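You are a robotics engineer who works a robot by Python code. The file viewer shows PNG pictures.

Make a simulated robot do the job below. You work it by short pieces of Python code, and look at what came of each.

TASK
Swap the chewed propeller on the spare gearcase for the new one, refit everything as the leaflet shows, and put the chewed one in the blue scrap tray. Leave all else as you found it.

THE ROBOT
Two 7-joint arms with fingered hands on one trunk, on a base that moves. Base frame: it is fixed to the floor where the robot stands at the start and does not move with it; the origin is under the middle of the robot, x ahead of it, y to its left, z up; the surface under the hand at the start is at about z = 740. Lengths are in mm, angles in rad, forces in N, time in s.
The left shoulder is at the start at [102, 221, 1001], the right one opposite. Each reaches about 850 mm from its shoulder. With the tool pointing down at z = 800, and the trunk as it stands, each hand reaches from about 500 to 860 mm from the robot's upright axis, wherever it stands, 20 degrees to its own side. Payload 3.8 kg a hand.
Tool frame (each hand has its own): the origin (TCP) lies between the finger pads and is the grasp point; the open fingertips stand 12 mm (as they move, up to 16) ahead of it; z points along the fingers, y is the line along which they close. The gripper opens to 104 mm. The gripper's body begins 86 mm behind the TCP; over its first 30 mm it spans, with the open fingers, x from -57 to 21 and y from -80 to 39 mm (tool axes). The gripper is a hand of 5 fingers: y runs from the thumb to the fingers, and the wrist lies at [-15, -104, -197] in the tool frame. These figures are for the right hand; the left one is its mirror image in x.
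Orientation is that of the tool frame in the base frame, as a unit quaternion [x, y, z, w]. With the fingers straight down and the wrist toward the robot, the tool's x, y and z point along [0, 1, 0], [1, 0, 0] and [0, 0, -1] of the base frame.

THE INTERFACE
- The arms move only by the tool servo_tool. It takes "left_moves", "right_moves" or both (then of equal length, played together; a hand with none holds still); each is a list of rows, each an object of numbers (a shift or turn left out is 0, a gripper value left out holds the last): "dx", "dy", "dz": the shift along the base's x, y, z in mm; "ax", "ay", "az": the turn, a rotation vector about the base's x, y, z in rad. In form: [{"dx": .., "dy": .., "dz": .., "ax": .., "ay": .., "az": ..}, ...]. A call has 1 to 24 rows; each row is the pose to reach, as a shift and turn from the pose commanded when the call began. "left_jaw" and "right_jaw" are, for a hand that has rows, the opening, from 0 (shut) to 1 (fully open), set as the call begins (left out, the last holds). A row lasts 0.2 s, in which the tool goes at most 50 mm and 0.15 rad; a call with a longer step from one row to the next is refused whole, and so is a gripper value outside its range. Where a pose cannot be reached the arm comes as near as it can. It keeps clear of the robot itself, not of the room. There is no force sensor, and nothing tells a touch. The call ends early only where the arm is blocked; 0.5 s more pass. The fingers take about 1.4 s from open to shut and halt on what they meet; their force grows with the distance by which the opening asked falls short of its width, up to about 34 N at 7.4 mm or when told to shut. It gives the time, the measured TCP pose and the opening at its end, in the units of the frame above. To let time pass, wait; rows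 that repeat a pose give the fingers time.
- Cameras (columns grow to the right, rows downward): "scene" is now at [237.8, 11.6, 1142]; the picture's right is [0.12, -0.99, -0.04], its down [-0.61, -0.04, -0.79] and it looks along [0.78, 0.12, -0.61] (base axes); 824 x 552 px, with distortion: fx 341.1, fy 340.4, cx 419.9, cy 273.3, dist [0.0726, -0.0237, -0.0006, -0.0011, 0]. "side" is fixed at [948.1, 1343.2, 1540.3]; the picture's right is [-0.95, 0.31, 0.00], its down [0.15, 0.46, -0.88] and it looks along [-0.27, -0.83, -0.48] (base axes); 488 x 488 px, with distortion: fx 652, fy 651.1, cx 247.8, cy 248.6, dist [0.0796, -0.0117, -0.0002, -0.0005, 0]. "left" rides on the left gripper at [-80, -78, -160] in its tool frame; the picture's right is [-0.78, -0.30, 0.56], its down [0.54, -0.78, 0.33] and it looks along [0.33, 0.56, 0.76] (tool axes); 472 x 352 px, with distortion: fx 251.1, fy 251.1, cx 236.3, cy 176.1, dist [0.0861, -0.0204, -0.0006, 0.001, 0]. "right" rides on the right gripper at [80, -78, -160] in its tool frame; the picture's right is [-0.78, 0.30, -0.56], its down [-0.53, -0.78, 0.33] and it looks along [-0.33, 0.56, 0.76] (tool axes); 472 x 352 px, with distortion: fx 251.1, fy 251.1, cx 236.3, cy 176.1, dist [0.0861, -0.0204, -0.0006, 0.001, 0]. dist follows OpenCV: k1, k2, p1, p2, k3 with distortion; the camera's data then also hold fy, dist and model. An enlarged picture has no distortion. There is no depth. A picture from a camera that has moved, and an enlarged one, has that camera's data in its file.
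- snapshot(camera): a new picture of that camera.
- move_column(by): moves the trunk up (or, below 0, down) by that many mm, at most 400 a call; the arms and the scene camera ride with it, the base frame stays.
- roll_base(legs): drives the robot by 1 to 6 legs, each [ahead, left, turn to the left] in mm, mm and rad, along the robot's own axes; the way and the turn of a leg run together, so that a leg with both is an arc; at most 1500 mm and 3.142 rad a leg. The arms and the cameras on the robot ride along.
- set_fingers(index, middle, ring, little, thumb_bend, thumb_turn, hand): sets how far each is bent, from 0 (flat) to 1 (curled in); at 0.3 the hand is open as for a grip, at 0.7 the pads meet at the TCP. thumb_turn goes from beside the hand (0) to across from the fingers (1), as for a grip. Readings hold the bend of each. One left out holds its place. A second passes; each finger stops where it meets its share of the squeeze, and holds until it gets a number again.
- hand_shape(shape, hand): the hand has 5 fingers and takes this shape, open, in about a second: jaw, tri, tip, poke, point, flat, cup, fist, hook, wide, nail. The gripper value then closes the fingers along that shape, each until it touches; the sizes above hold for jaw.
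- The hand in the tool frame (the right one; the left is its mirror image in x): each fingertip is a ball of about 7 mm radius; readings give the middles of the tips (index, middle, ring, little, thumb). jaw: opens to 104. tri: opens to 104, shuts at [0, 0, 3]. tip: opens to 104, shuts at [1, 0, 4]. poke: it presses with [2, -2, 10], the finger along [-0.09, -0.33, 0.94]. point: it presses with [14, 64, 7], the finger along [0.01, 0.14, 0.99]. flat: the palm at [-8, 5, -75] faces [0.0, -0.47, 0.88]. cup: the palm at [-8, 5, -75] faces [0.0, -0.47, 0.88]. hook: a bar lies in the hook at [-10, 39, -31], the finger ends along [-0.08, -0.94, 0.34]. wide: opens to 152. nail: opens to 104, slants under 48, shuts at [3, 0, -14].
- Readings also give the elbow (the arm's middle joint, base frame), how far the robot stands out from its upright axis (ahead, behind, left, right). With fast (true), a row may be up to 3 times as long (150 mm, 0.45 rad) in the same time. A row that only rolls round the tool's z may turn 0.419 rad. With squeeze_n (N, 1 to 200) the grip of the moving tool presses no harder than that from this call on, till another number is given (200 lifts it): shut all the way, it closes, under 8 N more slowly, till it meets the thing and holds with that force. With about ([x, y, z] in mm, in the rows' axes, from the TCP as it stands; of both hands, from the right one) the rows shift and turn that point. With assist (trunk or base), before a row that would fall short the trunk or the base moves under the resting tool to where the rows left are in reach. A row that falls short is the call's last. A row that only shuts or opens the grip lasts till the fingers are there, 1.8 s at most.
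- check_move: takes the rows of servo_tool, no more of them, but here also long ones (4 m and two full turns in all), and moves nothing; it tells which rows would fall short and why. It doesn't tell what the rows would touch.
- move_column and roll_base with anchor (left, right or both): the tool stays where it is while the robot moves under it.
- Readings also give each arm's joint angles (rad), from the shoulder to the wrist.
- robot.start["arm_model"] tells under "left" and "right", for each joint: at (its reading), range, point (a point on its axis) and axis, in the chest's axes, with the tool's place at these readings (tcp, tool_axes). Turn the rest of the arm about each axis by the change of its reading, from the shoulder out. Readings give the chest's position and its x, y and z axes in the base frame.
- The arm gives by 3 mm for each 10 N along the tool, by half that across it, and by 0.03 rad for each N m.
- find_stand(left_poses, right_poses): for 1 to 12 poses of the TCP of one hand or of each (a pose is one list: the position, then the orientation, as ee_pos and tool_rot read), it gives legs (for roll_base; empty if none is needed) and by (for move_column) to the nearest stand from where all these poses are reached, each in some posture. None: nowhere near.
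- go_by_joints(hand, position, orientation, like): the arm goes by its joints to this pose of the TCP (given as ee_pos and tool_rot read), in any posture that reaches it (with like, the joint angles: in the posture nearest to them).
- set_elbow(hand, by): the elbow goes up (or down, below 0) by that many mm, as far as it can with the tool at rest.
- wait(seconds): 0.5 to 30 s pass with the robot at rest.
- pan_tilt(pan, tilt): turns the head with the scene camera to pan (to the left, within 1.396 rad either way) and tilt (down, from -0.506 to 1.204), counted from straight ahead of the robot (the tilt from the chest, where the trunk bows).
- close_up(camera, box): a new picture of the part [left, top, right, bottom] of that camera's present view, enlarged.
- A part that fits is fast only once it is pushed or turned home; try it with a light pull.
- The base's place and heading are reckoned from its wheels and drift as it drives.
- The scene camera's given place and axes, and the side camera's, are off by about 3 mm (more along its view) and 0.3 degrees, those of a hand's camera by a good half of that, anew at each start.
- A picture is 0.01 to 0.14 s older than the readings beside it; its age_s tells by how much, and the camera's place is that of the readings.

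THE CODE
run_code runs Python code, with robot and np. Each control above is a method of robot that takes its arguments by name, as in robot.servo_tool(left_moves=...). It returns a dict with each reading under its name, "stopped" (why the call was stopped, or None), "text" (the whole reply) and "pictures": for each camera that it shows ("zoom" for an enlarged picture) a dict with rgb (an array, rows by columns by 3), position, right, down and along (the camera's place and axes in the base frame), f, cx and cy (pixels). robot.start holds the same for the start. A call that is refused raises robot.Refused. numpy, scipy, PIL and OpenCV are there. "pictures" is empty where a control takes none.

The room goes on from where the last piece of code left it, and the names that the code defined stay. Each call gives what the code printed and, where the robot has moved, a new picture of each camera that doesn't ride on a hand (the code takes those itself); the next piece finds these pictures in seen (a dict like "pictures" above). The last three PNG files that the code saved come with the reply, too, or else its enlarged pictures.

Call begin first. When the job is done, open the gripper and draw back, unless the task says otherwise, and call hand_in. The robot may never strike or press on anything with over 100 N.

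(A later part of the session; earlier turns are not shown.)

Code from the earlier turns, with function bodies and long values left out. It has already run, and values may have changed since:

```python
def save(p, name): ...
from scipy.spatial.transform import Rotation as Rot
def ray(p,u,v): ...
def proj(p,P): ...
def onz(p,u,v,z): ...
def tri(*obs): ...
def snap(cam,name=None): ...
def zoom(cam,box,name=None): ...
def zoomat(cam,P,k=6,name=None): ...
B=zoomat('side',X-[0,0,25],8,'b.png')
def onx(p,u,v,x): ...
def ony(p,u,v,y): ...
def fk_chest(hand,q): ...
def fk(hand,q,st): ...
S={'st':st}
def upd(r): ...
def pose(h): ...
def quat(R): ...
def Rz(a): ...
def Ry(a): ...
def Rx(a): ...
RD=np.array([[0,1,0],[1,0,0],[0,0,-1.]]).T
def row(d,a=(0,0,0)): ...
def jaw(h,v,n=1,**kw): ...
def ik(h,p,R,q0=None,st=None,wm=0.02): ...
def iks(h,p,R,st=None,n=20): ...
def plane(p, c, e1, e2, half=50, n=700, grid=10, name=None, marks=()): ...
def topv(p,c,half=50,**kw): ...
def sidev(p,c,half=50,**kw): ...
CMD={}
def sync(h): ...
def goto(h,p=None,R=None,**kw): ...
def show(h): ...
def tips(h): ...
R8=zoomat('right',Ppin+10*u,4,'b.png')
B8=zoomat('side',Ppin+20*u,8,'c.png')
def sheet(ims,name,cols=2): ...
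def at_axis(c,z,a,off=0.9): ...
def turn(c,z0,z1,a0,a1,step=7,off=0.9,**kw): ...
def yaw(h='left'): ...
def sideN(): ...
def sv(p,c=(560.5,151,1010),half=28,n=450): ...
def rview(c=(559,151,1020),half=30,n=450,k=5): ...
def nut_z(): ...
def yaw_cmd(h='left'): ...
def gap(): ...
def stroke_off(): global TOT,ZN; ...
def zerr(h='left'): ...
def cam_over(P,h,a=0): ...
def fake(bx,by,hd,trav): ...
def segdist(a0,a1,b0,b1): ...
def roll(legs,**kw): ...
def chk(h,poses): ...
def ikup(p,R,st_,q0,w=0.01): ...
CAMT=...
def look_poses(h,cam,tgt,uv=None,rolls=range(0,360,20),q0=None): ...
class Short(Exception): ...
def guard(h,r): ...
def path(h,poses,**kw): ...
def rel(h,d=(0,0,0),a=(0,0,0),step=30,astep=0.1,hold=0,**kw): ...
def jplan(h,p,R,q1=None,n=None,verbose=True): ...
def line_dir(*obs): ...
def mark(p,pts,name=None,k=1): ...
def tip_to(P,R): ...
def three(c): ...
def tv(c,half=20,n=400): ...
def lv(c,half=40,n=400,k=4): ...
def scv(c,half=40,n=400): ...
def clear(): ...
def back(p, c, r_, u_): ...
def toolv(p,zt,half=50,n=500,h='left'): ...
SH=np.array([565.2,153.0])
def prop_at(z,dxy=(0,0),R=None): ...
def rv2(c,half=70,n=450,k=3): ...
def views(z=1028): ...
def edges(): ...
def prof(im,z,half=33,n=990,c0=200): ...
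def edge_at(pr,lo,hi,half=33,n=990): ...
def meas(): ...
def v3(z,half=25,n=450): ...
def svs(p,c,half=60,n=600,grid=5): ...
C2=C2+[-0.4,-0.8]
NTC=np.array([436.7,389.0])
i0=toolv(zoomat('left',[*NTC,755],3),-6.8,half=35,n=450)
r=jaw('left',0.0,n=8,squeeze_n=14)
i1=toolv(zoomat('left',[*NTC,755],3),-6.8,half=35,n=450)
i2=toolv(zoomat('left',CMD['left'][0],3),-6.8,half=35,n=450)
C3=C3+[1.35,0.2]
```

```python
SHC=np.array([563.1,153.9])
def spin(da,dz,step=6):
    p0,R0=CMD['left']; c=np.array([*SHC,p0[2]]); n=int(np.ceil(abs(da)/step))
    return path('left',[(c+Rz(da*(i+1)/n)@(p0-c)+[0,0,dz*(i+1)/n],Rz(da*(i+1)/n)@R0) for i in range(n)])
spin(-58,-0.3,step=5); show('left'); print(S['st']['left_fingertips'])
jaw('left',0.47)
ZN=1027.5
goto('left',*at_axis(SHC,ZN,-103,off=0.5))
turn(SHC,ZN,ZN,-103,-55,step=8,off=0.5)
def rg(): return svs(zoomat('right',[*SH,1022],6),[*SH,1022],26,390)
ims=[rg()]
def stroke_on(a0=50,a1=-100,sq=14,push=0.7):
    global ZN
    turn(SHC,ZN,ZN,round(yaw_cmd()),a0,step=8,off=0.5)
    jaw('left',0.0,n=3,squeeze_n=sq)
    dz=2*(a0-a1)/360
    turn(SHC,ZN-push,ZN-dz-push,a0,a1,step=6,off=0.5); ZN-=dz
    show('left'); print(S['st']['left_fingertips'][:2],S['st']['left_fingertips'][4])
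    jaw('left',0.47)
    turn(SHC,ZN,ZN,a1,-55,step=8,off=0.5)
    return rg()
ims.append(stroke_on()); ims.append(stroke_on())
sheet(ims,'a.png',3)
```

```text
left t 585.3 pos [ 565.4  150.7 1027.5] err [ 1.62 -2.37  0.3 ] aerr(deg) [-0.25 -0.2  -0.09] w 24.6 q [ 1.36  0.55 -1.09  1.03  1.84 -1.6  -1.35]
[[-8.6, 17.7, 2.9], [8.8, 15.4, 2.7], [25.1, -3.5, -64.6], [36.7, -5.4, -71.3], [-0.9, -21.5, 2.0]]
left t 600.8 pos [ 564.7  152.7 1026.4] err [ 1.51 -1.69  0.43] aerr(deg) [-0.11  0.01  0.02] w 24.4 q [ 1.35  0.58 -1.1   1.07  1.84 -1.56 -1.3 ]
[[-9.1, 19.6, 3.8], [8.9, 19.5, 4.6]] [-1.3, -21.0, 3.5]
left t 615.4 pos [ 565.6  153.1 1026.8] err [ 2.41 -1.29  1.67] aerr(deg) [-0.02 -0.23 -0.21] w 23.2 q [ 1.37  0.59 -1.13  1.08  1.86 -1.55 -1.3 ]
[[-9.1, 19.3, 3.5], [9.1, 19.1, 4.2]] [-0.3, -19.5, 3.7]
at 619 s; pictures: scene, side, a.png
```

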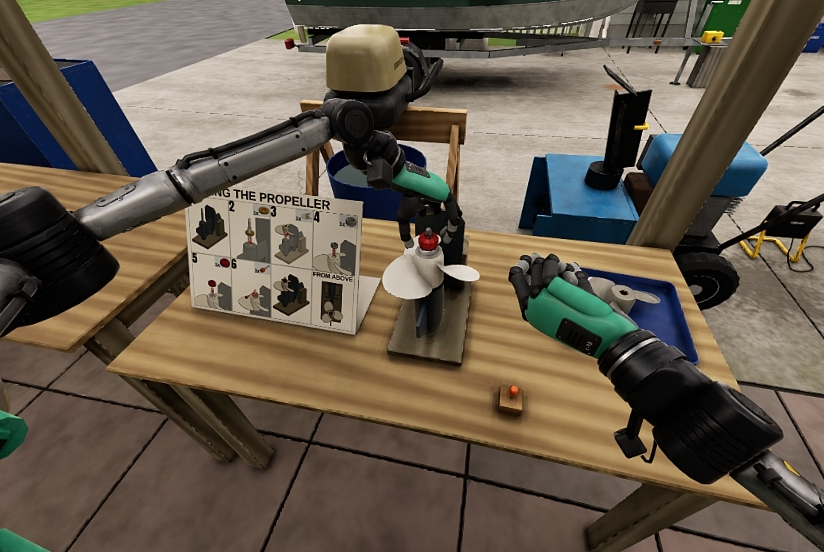

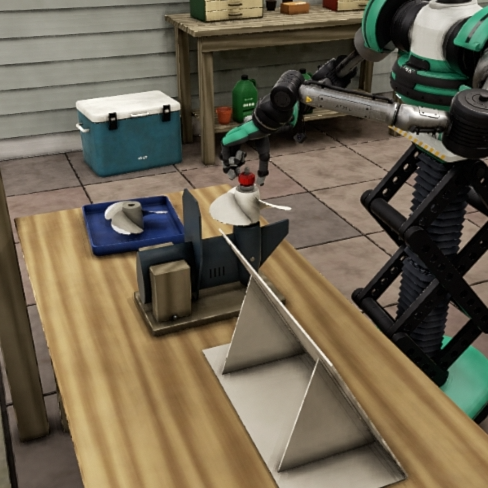

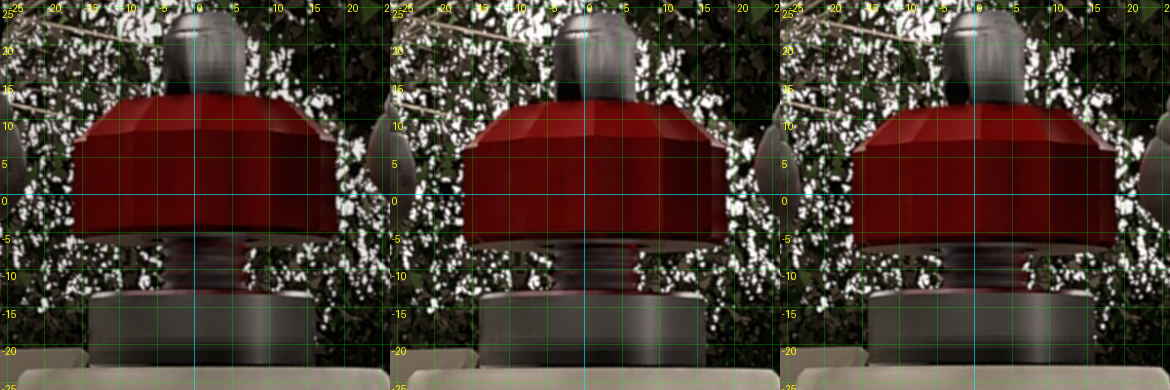

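```python
ims=[]
for i in range(5): ims.append(stroke_on(push=0.2))
sheet(ims,'a.png',3); print(ZN)
```

```text
left t 629.6 pos [ 564.6  153.7 1025.4] err [ 1.41 -0.69  0.6 ] aerr(deg) [-0.24 -0.09 -0.1 ] w 24.3 q [ 1.37  0.59 -1.14  1.07  1.88 -1.54 -1.31]
[[-9.3, 18.7, 4.1], [9.0, 18.2, 4.2]] [0.3, -20.6, 2.8]
left t 643.5 pos [ 564.3  153.  1025.3] err [ 1.11 -1.39  1.33] aerr(deg) [-0.23  0.02  0.13] w 23.6 q [ 1.37  0.6  -1.15  1.08  1.88 -1.54 -1.3 ]
[[-9.1, 17.3, 3.9], [9.1, 19.6, 3.1]] [-0.7, -21.4, 2.8]
left t 658.3 pos [ 563.7  152.8 1023.2] err [ 0.51 -1.59  0.07] aerr(deg) [-0.11  0.01  0.02] w 24.5 q [ 1.4   0.6  -1.2   1.08  1.91 -1.52 -1.31]
[[-9.6, 18.6, 4.8], [8.5, 20.1, 2.3]] [-0.2, -20.9, 3.2]
left t 672.9 pos [ 563.9  152.6 1023.1] err [ 0.71 -1.79  0.8 ] aerr(deg) [-0.02 -0.23  0.24] w 25.2 q [ 1.41  0.61 -1.23  1.08  1.94 -1.5  -1.31]
[[-8.6, 18.5, 3.5], [9.0, 19.0, 4.8]] [-0.2, -21.1, 3.2]
left t 687.0 pos [ 565.2  153.1 1023.2] err [ 2.01 -1.29  1.73] aerr(deg) [0.   0.   0.13] w 23.7 q [ 1.41  0.6  -1.23  1.07  1.94 -1.51 -1.32]
[[-8.6, 17.8, 3.8], [7.8, 18.3, 4.0]] [0.7, -22.4, 3.5]
1021.6666666666669
at 690 s; pictures: scene, side, a.png
```

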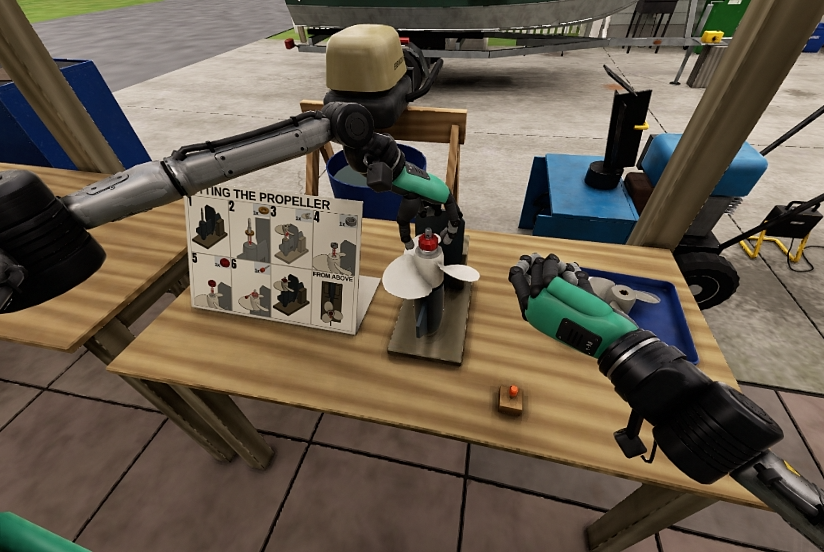

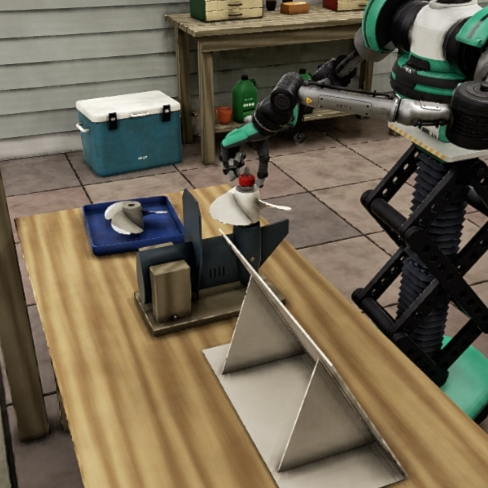

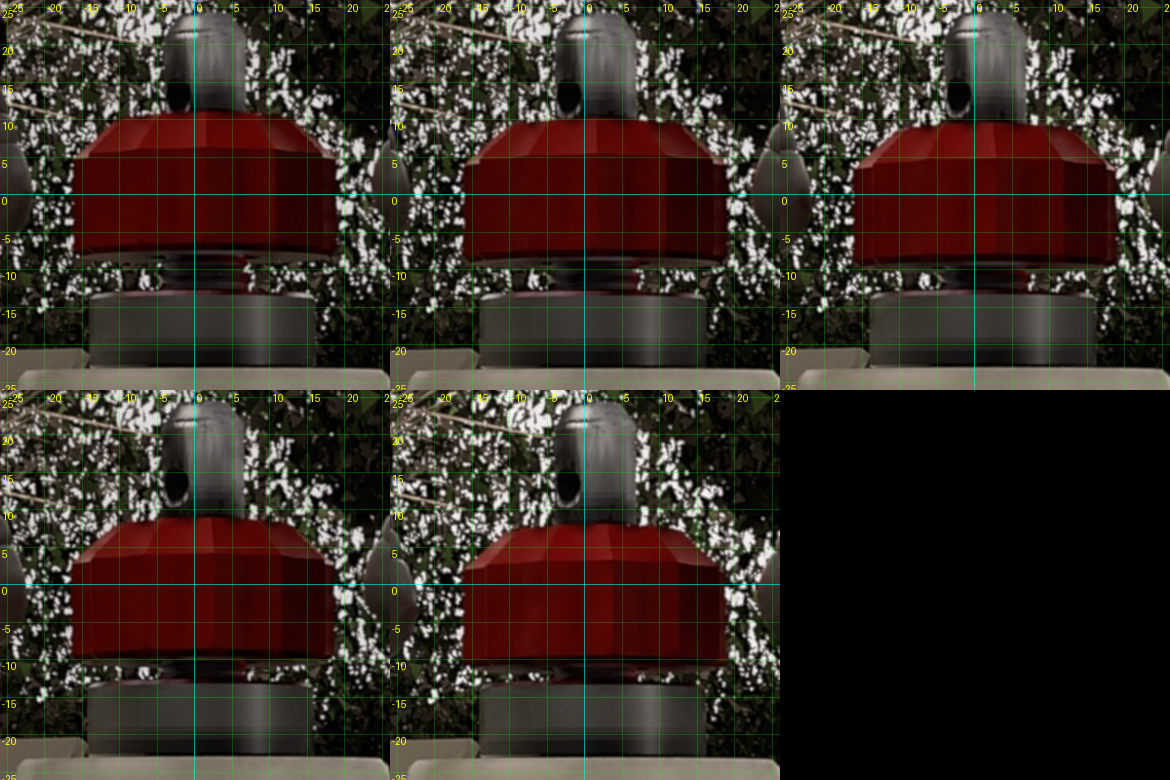

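```python
ims=[stroke_on(push=0.2),stroke_on(push=0.2)]
def twist():
    f=np.array(S['st']['left_fingertips']); v=(f[0]+f[1])/2-f[4]; return np.degrees(np.arctan2(v[0],v[1]))
ZN=1020.2
turn(SHC,ZN,ZN,round(yaw_cmd()),45,step=8,off=0.5)
jaw('left',0.0,n=3,squeeze_n=20)
a=45
while a>-95:
    turn(SHC,ZN,ZN,a,a-12,step=4,off=0.5); a-=12
    tw=twist(); print(a,round(tw,1),np.round(pose('left')[0]-CMD['left'][0],1),S['st']['left_grip_width'])
    if abs(tw)>12: break
ims.append(rg()); sheet(ims,'a.png',3)
zoomat('left',[*SH,1020],3,'b.png')
```

```text
left t 701.4 pos [ 563.8  153.2 1022.2] err [ 0.61 -1.19  1.57] aerr(deg) [-0.02 -0.23 -0.1 ] w 22.6 q [ 1.41  0.61 -1.24  1.07  1.94 -1.5  -1.33]
[[-9.0, 18.1, 3.7], [8.8, 19.4, 3.9]] [0.3, -20.6, 2.5]
left t 715.8 pos [ 563.3  152.4 1020.8] err [ 0.11 -1.99  1.  ] aerr(deg) [-0.46  0.04 -0.1 ] w 25.4 q [ 1.44  0.61 -1.29  1.07  1.99 -1.48 -1.34]
[[-9.6, 17.8, 3.8], [8.7, 20.0, 3.8]] [-0.7, -20.8, 2.8]
33 0.4 [ 2.  -0.5  0. ] 23.8
21 0.4 [ 2.2 -0.5  0. ] 23.5
9 1.8 [ 2.4 -0.6  0.2] 23.0
-3 1.2 [ 2.6 -0.2  0.9] 22.9
-15 3.2 [ 2.1 -0.6  0.8] 22.1
-27 6.0 [ 2.2 -0.7  1.2] 22.1
-39 5.0 [ 2.1 -2.7  0.9] 21.5
-51 10.7 [ 2.1 -2.6  1.3] 21.6
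-63 6.9 [-3.2 -5.8  1.2] 20.8
-75 13.7 [-3.8 -5.8  1.4] 20.2
at 735 s; pictures: scene, side, a.png, b.png
```

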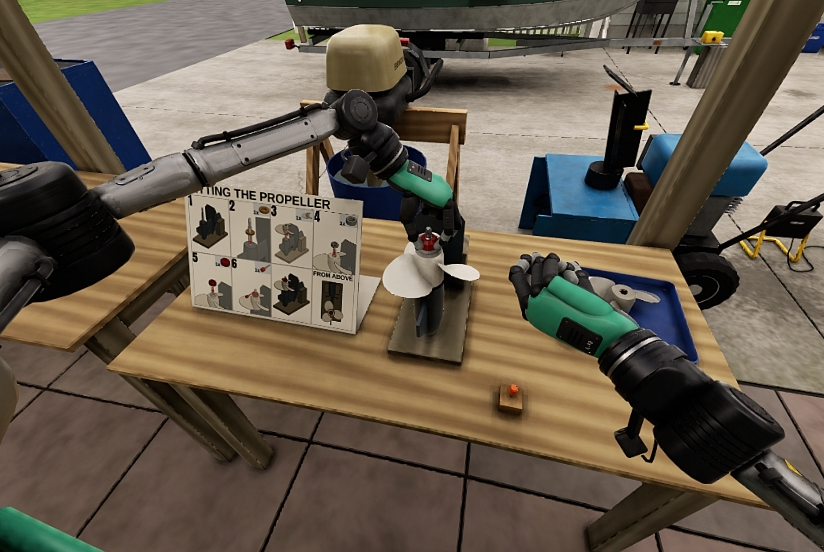

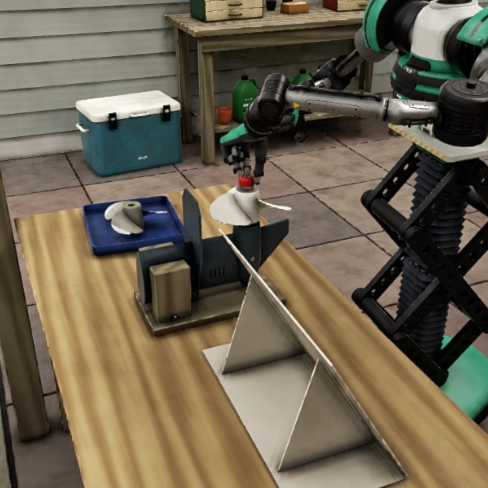

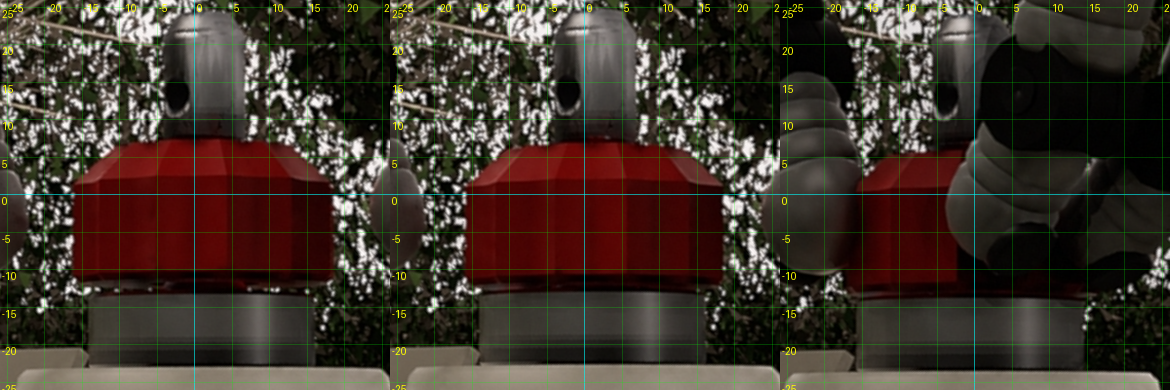

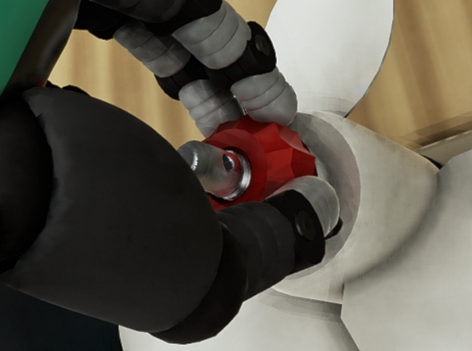

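```python
jaw('left',0.5,n=2); show('left')
turn(SHC,ZN,ZN,round(yaw_cmd()),-25,step=8,off=0.5)
goto('left',*at_axis(SHC,1070,-25,off=0.5),step=12)
b3=sideN()
sheet([sv(B8),sv(b3)],'a.png')
sheet([svs(R8 if False else zoomat('right',[*SH,1020],6),[*SH,1020],30,450)],'b.png',1)
```

```text
left t 737.2 pos [ 564.   153.9 1020.8] err [ 1.03 -0.48  0.6 ] aerr(deg) [-0.34 -0.04  0.06] w 51.6 q [ 1.43  0.79 -1.34  1.36  1.89 -1.18 -0.85]
at 741 s; pictures: scene, side, a.png, b.png
```

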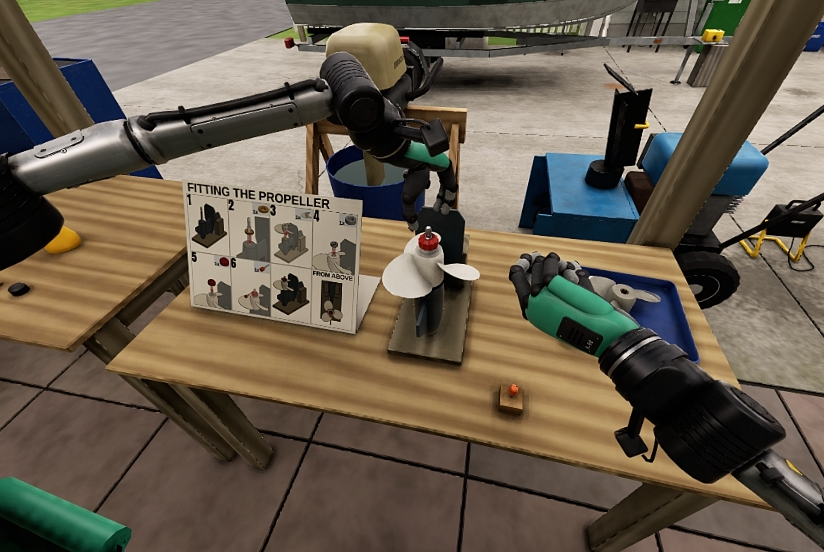

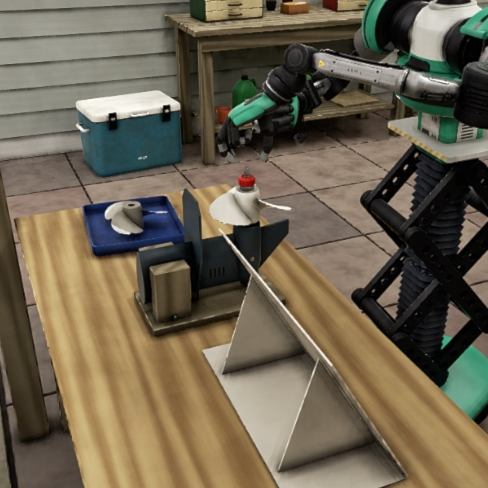

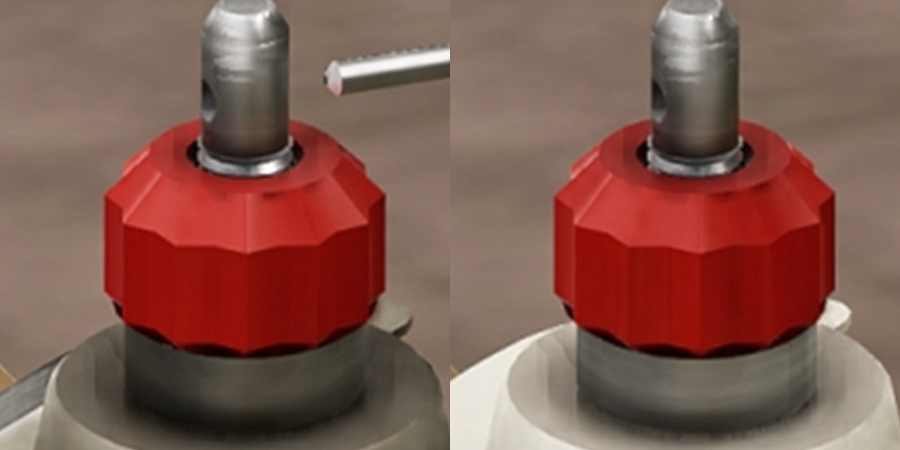

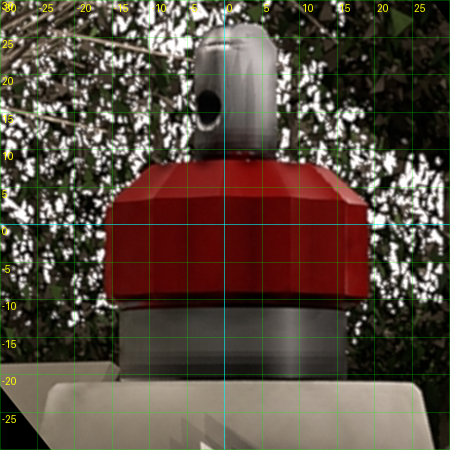

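```python
SHC2=SHC+[0.2,0.2]
goto('left',*at_axis(SHC2,1070,-20,off=0.5))
goto('left',*at_axis(SHC2,1019.6,-20,off=0.5),step=12)
jaw('left',0.0,n=4,squeeze_n=34); print(twist(),np.round(pose('left')[0]-CMD['left'][0],1))
a=-20; ims=[sv(sideN(),n=300)]
for i in range(5):
    turn(SHC2,1019.6,1019.6,a,a-7,step=3.5,off=0.5); a-=7
    tw=twist(); er=pose('left')[0]-CMD['left'][0]-[1.3,-1,0.5]; print(a,round(tw,1),np.round(er,1),S['st']['left_grip_width'])
    ims.append(sv(sideN(),n=300))
    if abs(tw)>21 or np.linalg.norm(er)>4: break
turn(SHC2,1019.6,1019.6,a,a+5,step=5,off=0.5)
jaw('left',0.5,n=2)
goto('left',CMD['left'][0]+[0,0,55],step=12)
b4=sideN()
sheet(ims,'a.png',3); sheet([sv(b3),sv(b4)],'b.png')
```

```text
2.2516231272387612 [ 0.7 -1.6  1.2]
-27 4.5 [ 0.3 -0.4  0.5] 22.1
-34 8.2 [1.4 0.7 0.5] 22.2
-41 9.9 [1.3 0.2 0.7] 22.7
-48 11.4 [ 1.3 -1.2  1.5] 22.3
-55 14.9 [ 1.8 -1.3  1.6] 21.8
at 755 s; pictures: scene, side, a.png, b.png
```

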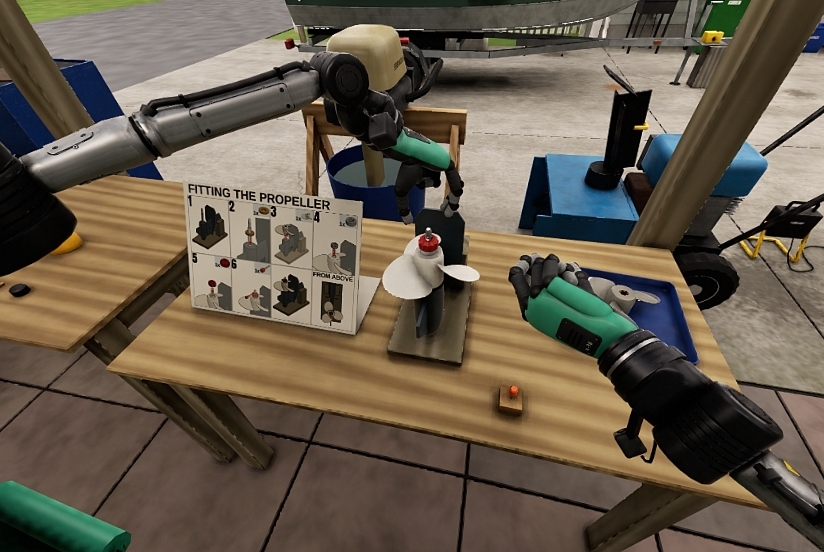

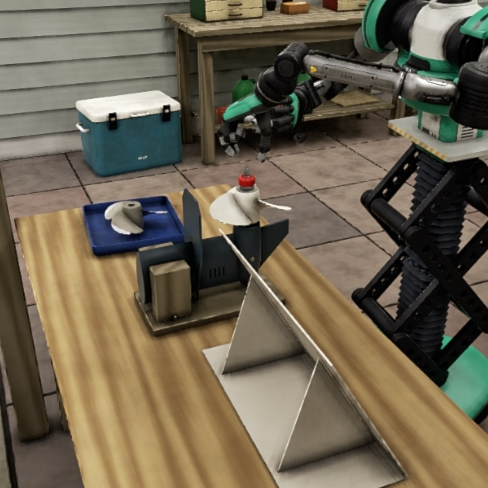

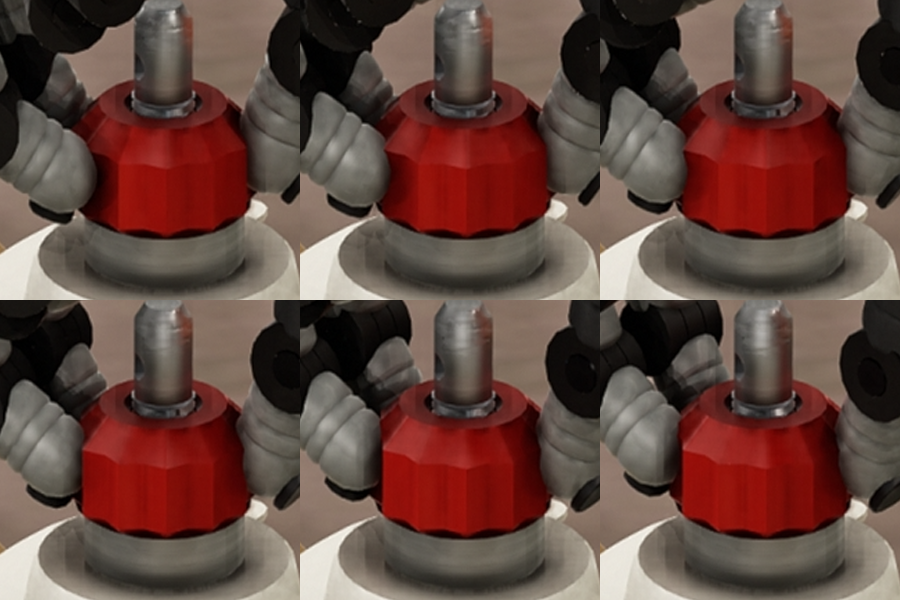

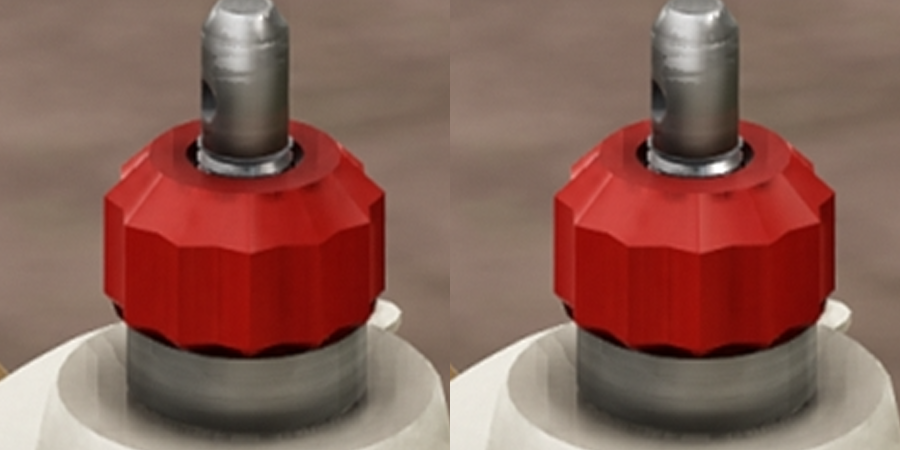

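```python
goto('left',(566,217,1150),RD,step=25)
sc=zoomat('scene',[462,-40,790],6,'a.png')
Rv=Rz(80)@RD
sync('right')
t=chk('right',[((490,-70,960),CMD['right'][1]),((470,-50,900),Rv),((463,-42,793),Rv)])
if 'every row' in t:
    goto('right',(490,-70,960),step=25)
    goto('right',(470,-50,900),Rv,step=15,astep=0.1)
    jaw('right',0.3)
    goto('right',(464,-42,835),step=20); show('right')
    RB=zoomat('right',[464,-42,799],4); SB=zoomat('scene',[464,-42,799],6)
    sheet([topv(RB,[464,-42,799],25,n=500,grid=5),topv(sc,[464,-42,799],25,n=500,grid=5)],'b.png')
```

```text
every row is in reach
right fingertips at the last pose, as now bent (base frame): [[460.0, -18.0, 789.0], [478.0, -22.0, 789.0], [488.0, -53.0, 848.0], [499.0, -56.0, 855.0], [461.0, -65.0, 790.0]]
right t 763.6 pos [465.1 -42.6 833.5] err [ 1.1 -0.6 -1.5] aerr(deg) [ 0.1  -0.12  0.24] w 29.0 q [ 0.86  0.63 -1.16  1.57  1.37 -0.95 -0.7 ]
at 764 s; pictures: scene, side, a.png, b.png
```

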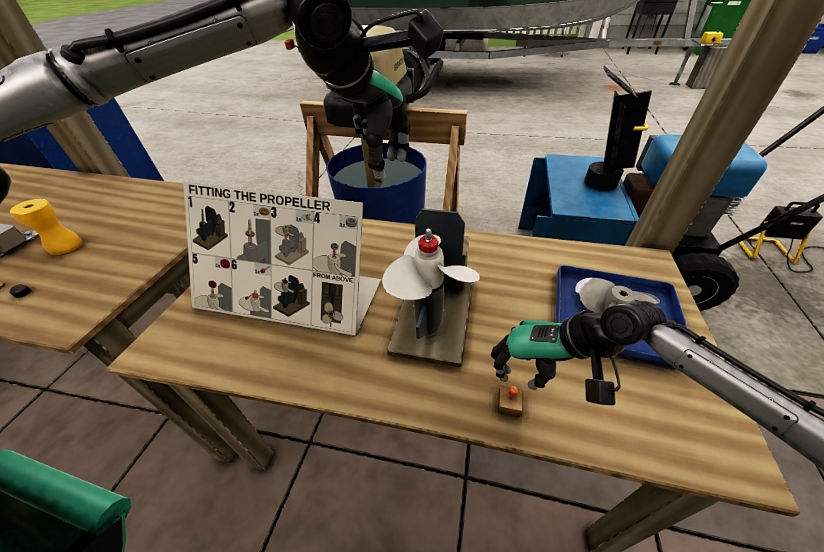

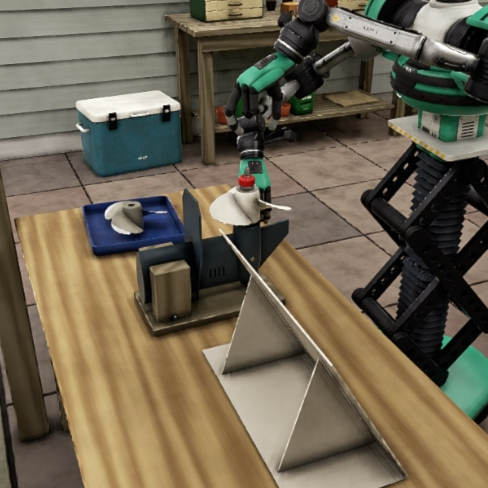

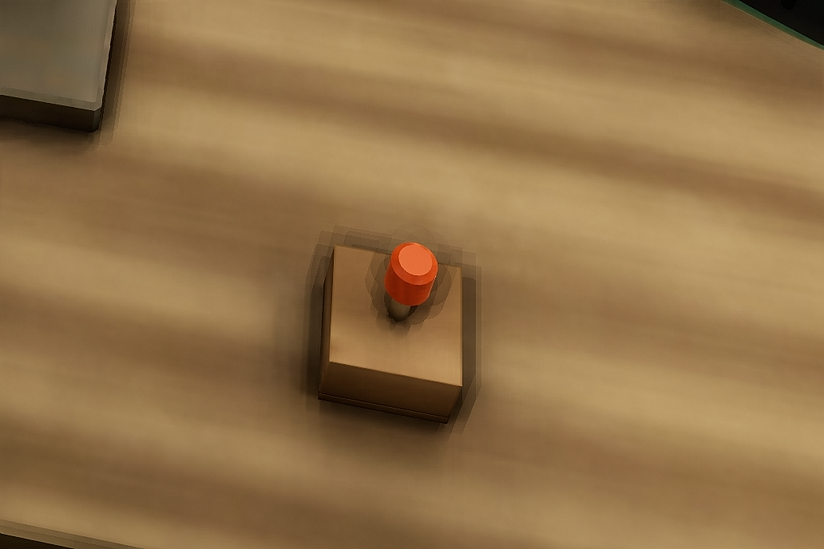

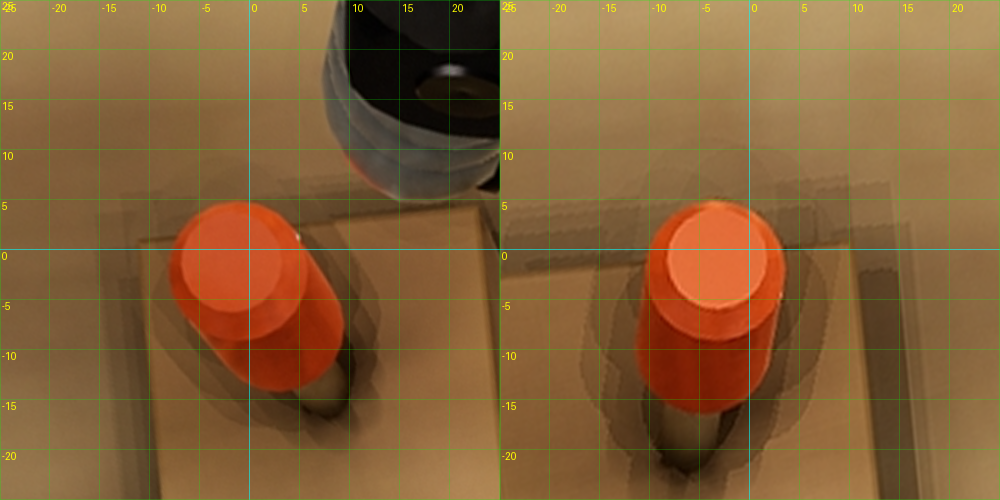

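```python
def camtool(p,h='right'):
    # tool pose from the picture's own camera data
    c,Ax=CAMT[h]; W=np.array([p['right'],p['down'],p['along']])
    R=Rot.align_vectors(W,Ax/np.linalg.norm(Ax,axis=1)[:,None])[0].as_matrix()
    return np.array(p['position'])-R@c,R
def toolv2(p,zt,half=25,n=450,h='right'):
    c,R=camtool(p,h); return plane(p,c+R@[0,0,zt],-R[:,0],R[:,1],half,n=n,grid=5)
PC=np.array([462.0,-39.7])
goto('right',np.array([*PC,812])-0.5*Rv[:,1],step=10)
goto('right',np.array([*PC,794])-0.5*Rv[:,1],step=4,hold=1); show('right')
RB=zoomat('right',[*PC,795],4)
sheet([toolv2(R4_:=R8,-6.5),toolv2(RB,-6.5),topv(zoomat('scene',[*PC,790],6),[*PC,790],35,n=450,grid=5)],'a.png',3)
print(tips('right'))
```

```text
right t 766.0 pos [464.7 -40.  792.6] err [ 2.79  0.19 -1.4 ] aerr(deg) [-0.01 -0.11  0.24] w 29.0 q [ 0.8   0.58 -1.17  1.48  1.36 -0.89 -0.77]
[[459.54 -15.17 789.19]
 [477.57 -20.09 788.92]
 [488.09 -51.44 847.25]
 [498.57 -54.15 855.17]
 [460.57 -63.44 790.1 ]]
at 766 s; pictures: scene, side, a.png
```

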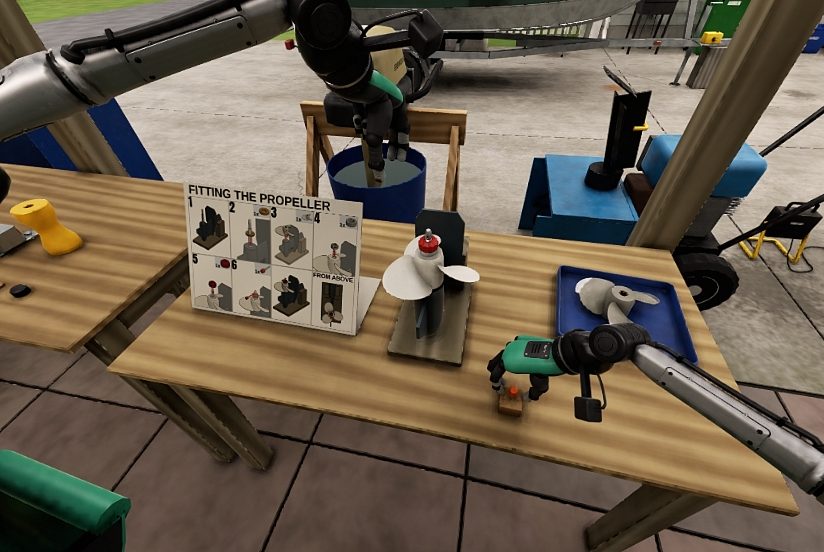

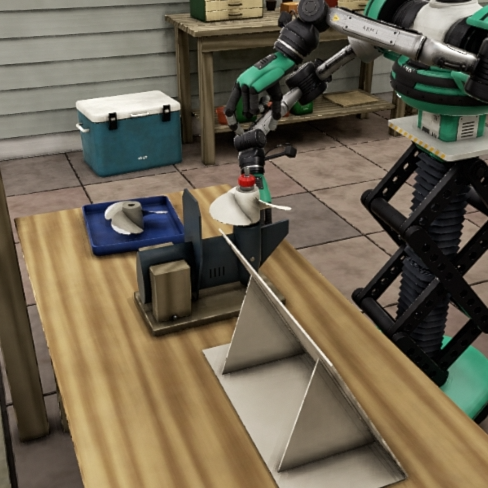

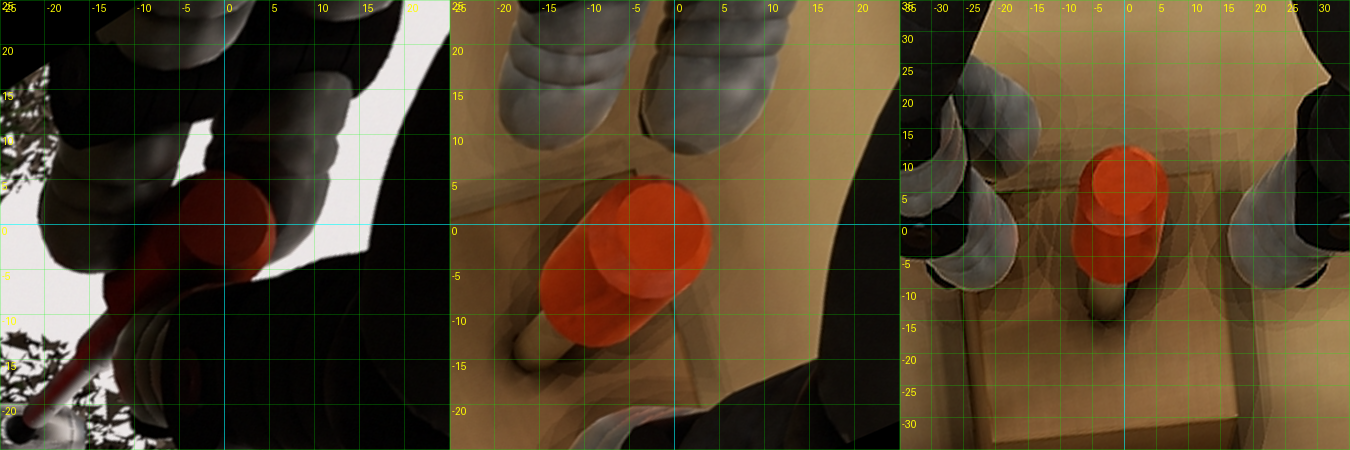

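```python
rel('right',1.6*Rv[:,0]+[0,0,-0.5],hold=1)
i0=toolv2(zoomat('right',[*PC,795],4),-6.5)
r=jaw('right',0.0,n=8,squeeze_n=12); show('right'); print(r['right_fingertips'])
i1=toolv2(zoomat('right',[*PC,795],4),-6.5)
rel('right',(0,0,32),step=4); print(S['st']['right_fingertips'])
i2=toolv2(zoomat('right',CMD['right'][0]-[0,0,8],4),-6.5)
sheet([i0,i1,i2],'a.png',3)
zoomat('scene',[*PC,800],6,'b.png')
```

```text
right t 769.3 pos [461.6 -40.9 793.3] err [ 1.26 -0.99 -0.2 ] aerr(deg) [-0.01 -0.11  0.24] w 4.5 q [ 0.8   0.58 -1.18  1.48  1.35 -0.89 -0.76]
[[9.3, 8.4, 4.9], [-9.2, 10.8, 4.2], [-25.0, -5.0, -63.7], [-37.4, -6.1, -69.4], [0.6, -9.6, 3.8]]
[[9.3, 8.4, 4.9], [-9.2, 10.8, 4.2], [-24.6, -4.4, -65.7], [-37.0, -5.0, -70.9], [0.6, -9.6, 3.8]]
at 771 s; pictures: scene, side, a.png, b.png
```

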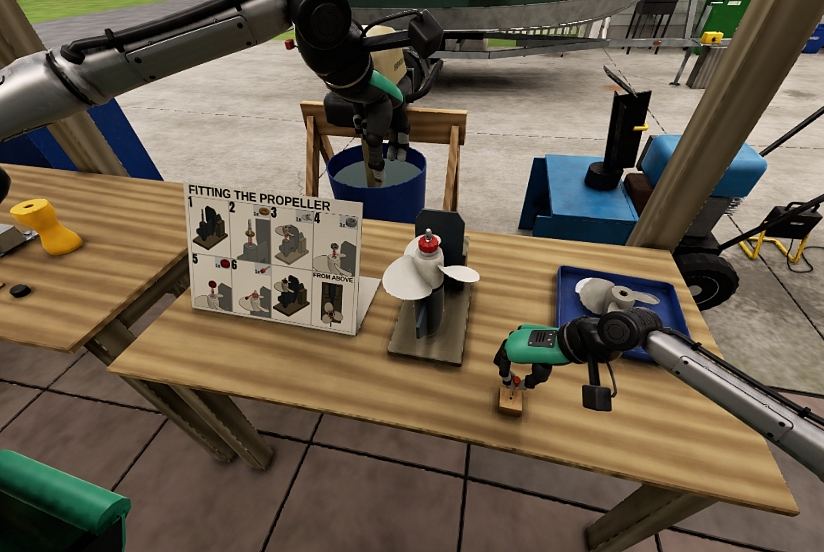

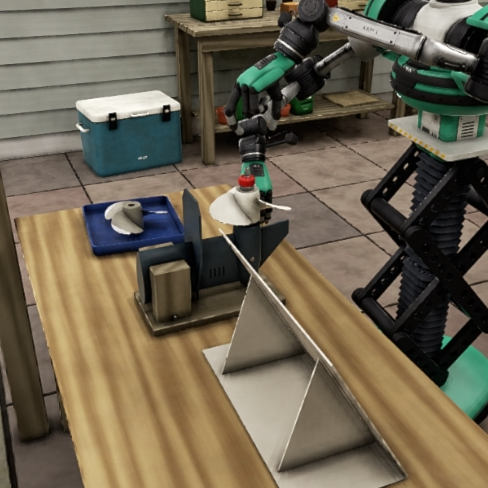

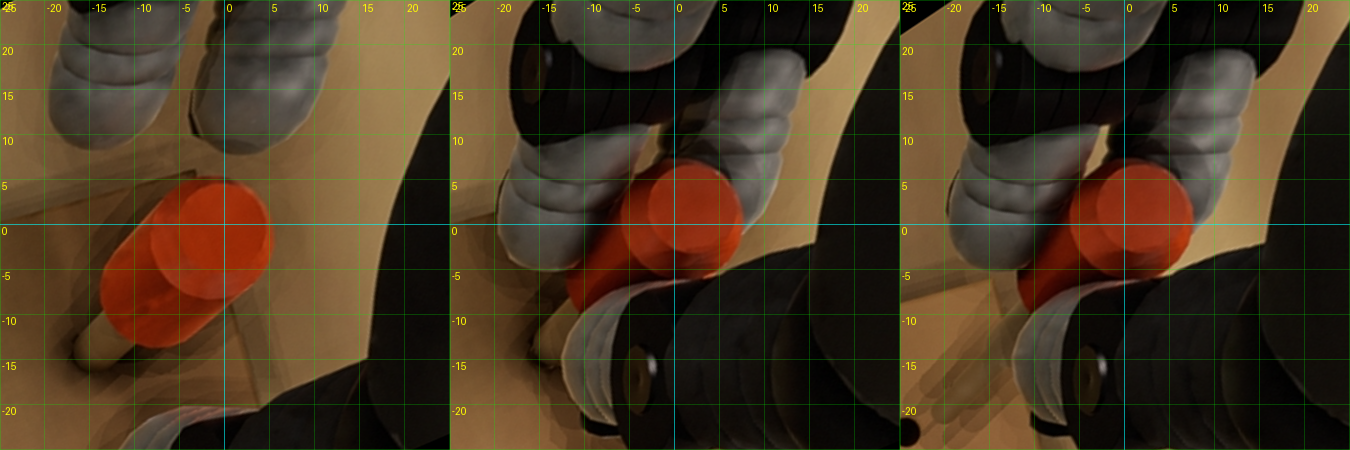

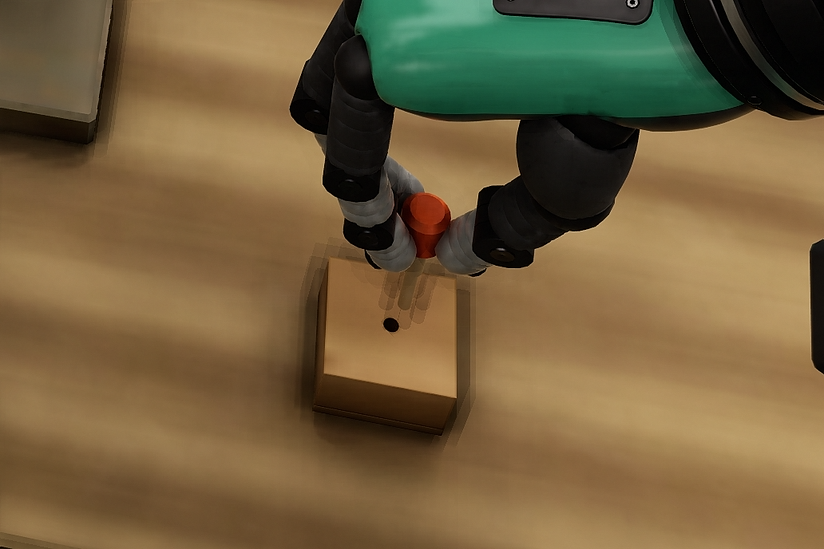

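```python
Rp=Rz(6.3)@np.array([[0,0,-1],[0,1,0],[1,0,0.]]).T; u=Rp[:,2]; v=Rp[:,1]
AX=np.array([565.0,153.0,1035.0])
P0=AX-70*u-2*v
t=chk('right',[((470,-45,900),Rv),((490,-40,1000),Rp),((480,60,1045),Rp),(P0,Rp),(P0+40*u,Rp)])
if 'every row' in t:
    goto('right',(470,-45,900),step=30)
    goto('right',(490,-40,1000),Rp,step=20,astep=0.12)
    goto('right',(480,60,1045),step=35)
    goto('right',P0-8*u,step=30); goto('right',P0,step=8,hold=1); show('right'); print(S['st']['right_fingertips'])
    def pv(c=None,half=35):
        c=AX-20*u if c is None else c
        Lz=zoomat('left',c,4.5); Bz=zoomat('side',np.array([559,151,1034.5])+(c-AX),8)
        u0=Rz(4.8)@[1,0,0]
        a=plane(Lz,c,-v,u,half,n=700,grid=5)
        b=plane(Bz,np.array([560.3,153.3,1027.2])+(c-AX),-u0,(0,0,1),half,n=700,grid=5)
        return a,b
    a,b=pv(); a.save('a.png'); b.save('b.png')
    zoomat('right',AX-15*u,5,'c.png')
```

```text
every row is in reach
right fingertips at the last pose, as now bent (base frame): [[541.0, 156.0, 1026.0], [540.0, 159.0, 1044.0], [472.0, 137.0, 1060.0], [467.0, 135.0, 1072.0], [542.0, 138.0, 1035.0]]
right t 778.8 pos [ 496.9  143.1 1036.1] err [ 1.26 -0.23  1.1 ] aerr(deg) [ 0.07  0.17 -0.06] w 4.9 q [ 0.5   0.25 -1.07  1.88 -0.49 -0.5  -0.61]
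[[8.4, 7.2, 3.7], [-7.8, 10.9, 4.4], [-24.6, -4.4, -65.7], [-37.0, -5.0, -70.9], [0.6, -9.6, 3.8]]
at 779 s; pictures: scene, side, a.png, b.png, c.png
```

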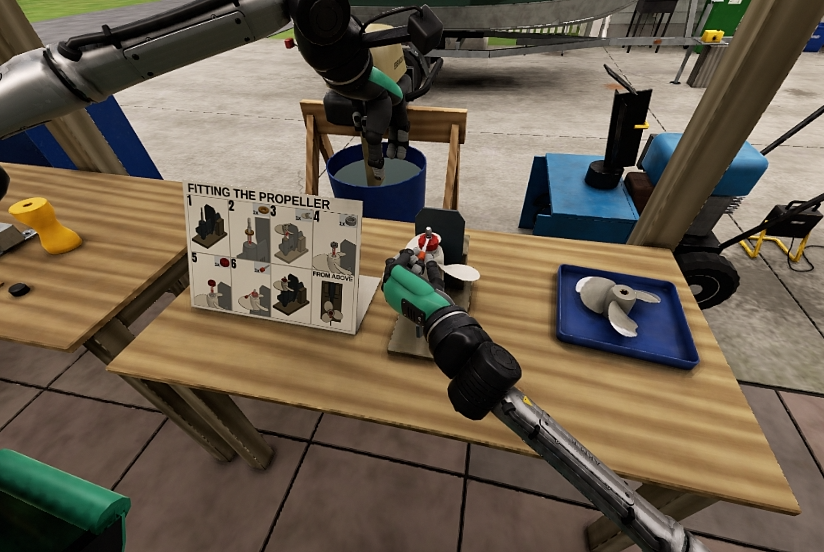

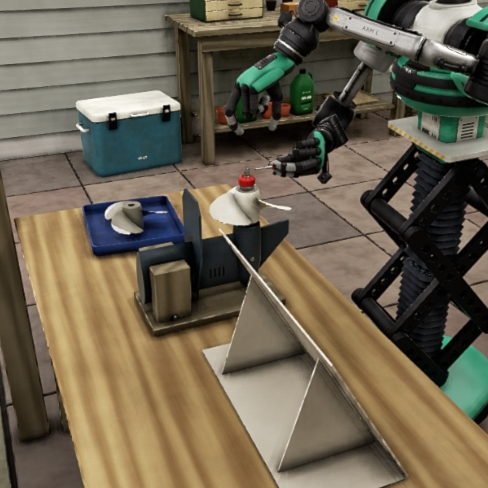

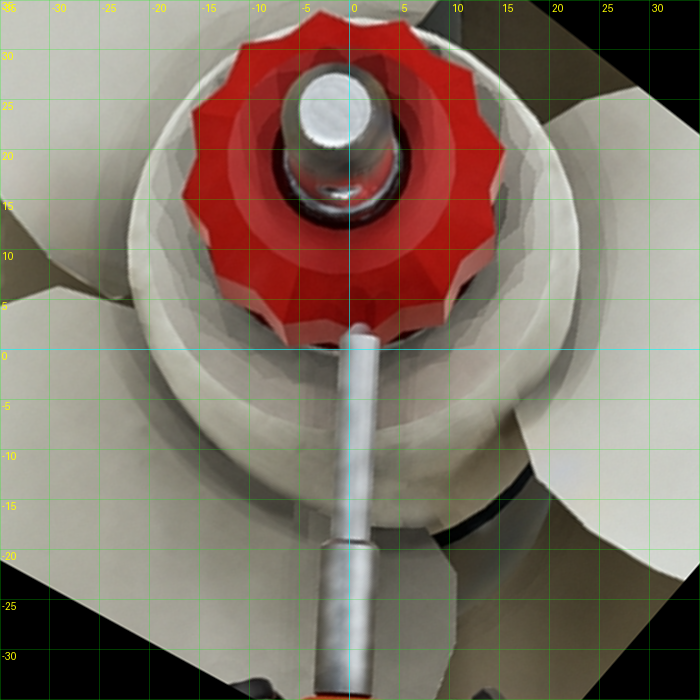

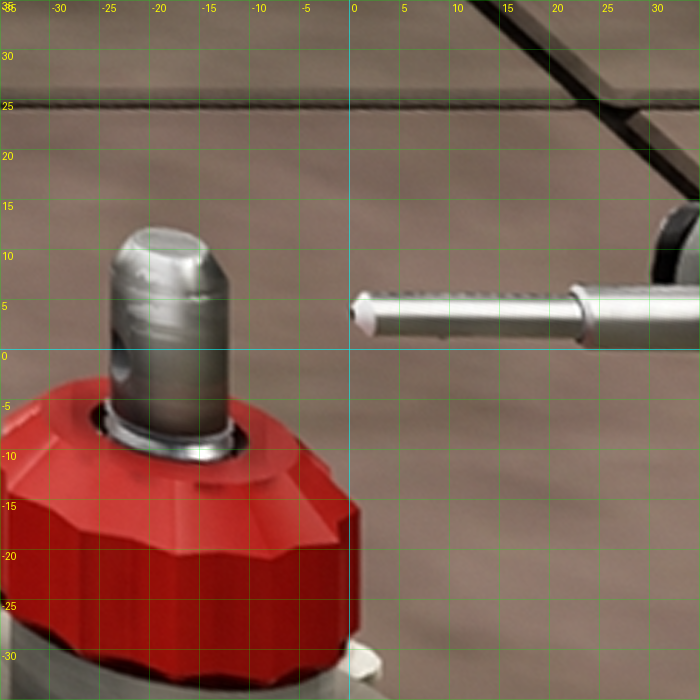

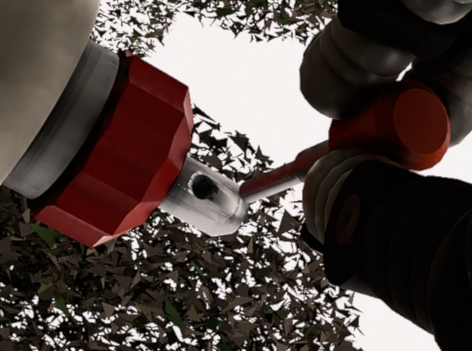

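```python
def about(h,P,Rd,d=(0,0,0),**kw):
    p0,R0=CMD[h]; return goto(h,np.array(P)+Rd@(p0-np.array(P))+np.array(d),Rd@R0,**kw)
tipC=CMD['right'][0]+50*u
about('right',tipC,Rz(2.7),1.9*v+[0,0,-2.3]+6*u,step=3,astep=0.02,hold=1); show('right')
a,b=pv(half=25)
u0=Rz(4.8)@[1,0,0]
ref=plane(B,np.array([560.3,153.3,1027.2])-20*u,-u0,(0,0,1),25,n=700,grid=5)
a.save('a.png'); sheet([b,ref],'b.png')
zoomat('right',AX-10*u,6,'c.png')
```

```text
right t 779.9 pos [ 503.5  143.6 1033.4] err [1.79 0.06 0.7 ] aerr(deg) [0.08 0.01 0.  ] w 4.9 q [ 0.54  0.28 -1.08  1.86 -0.44 -0.44 -0.6 ]
at 780 s; pictures: scene, side, a.png, b.png, c.png
```

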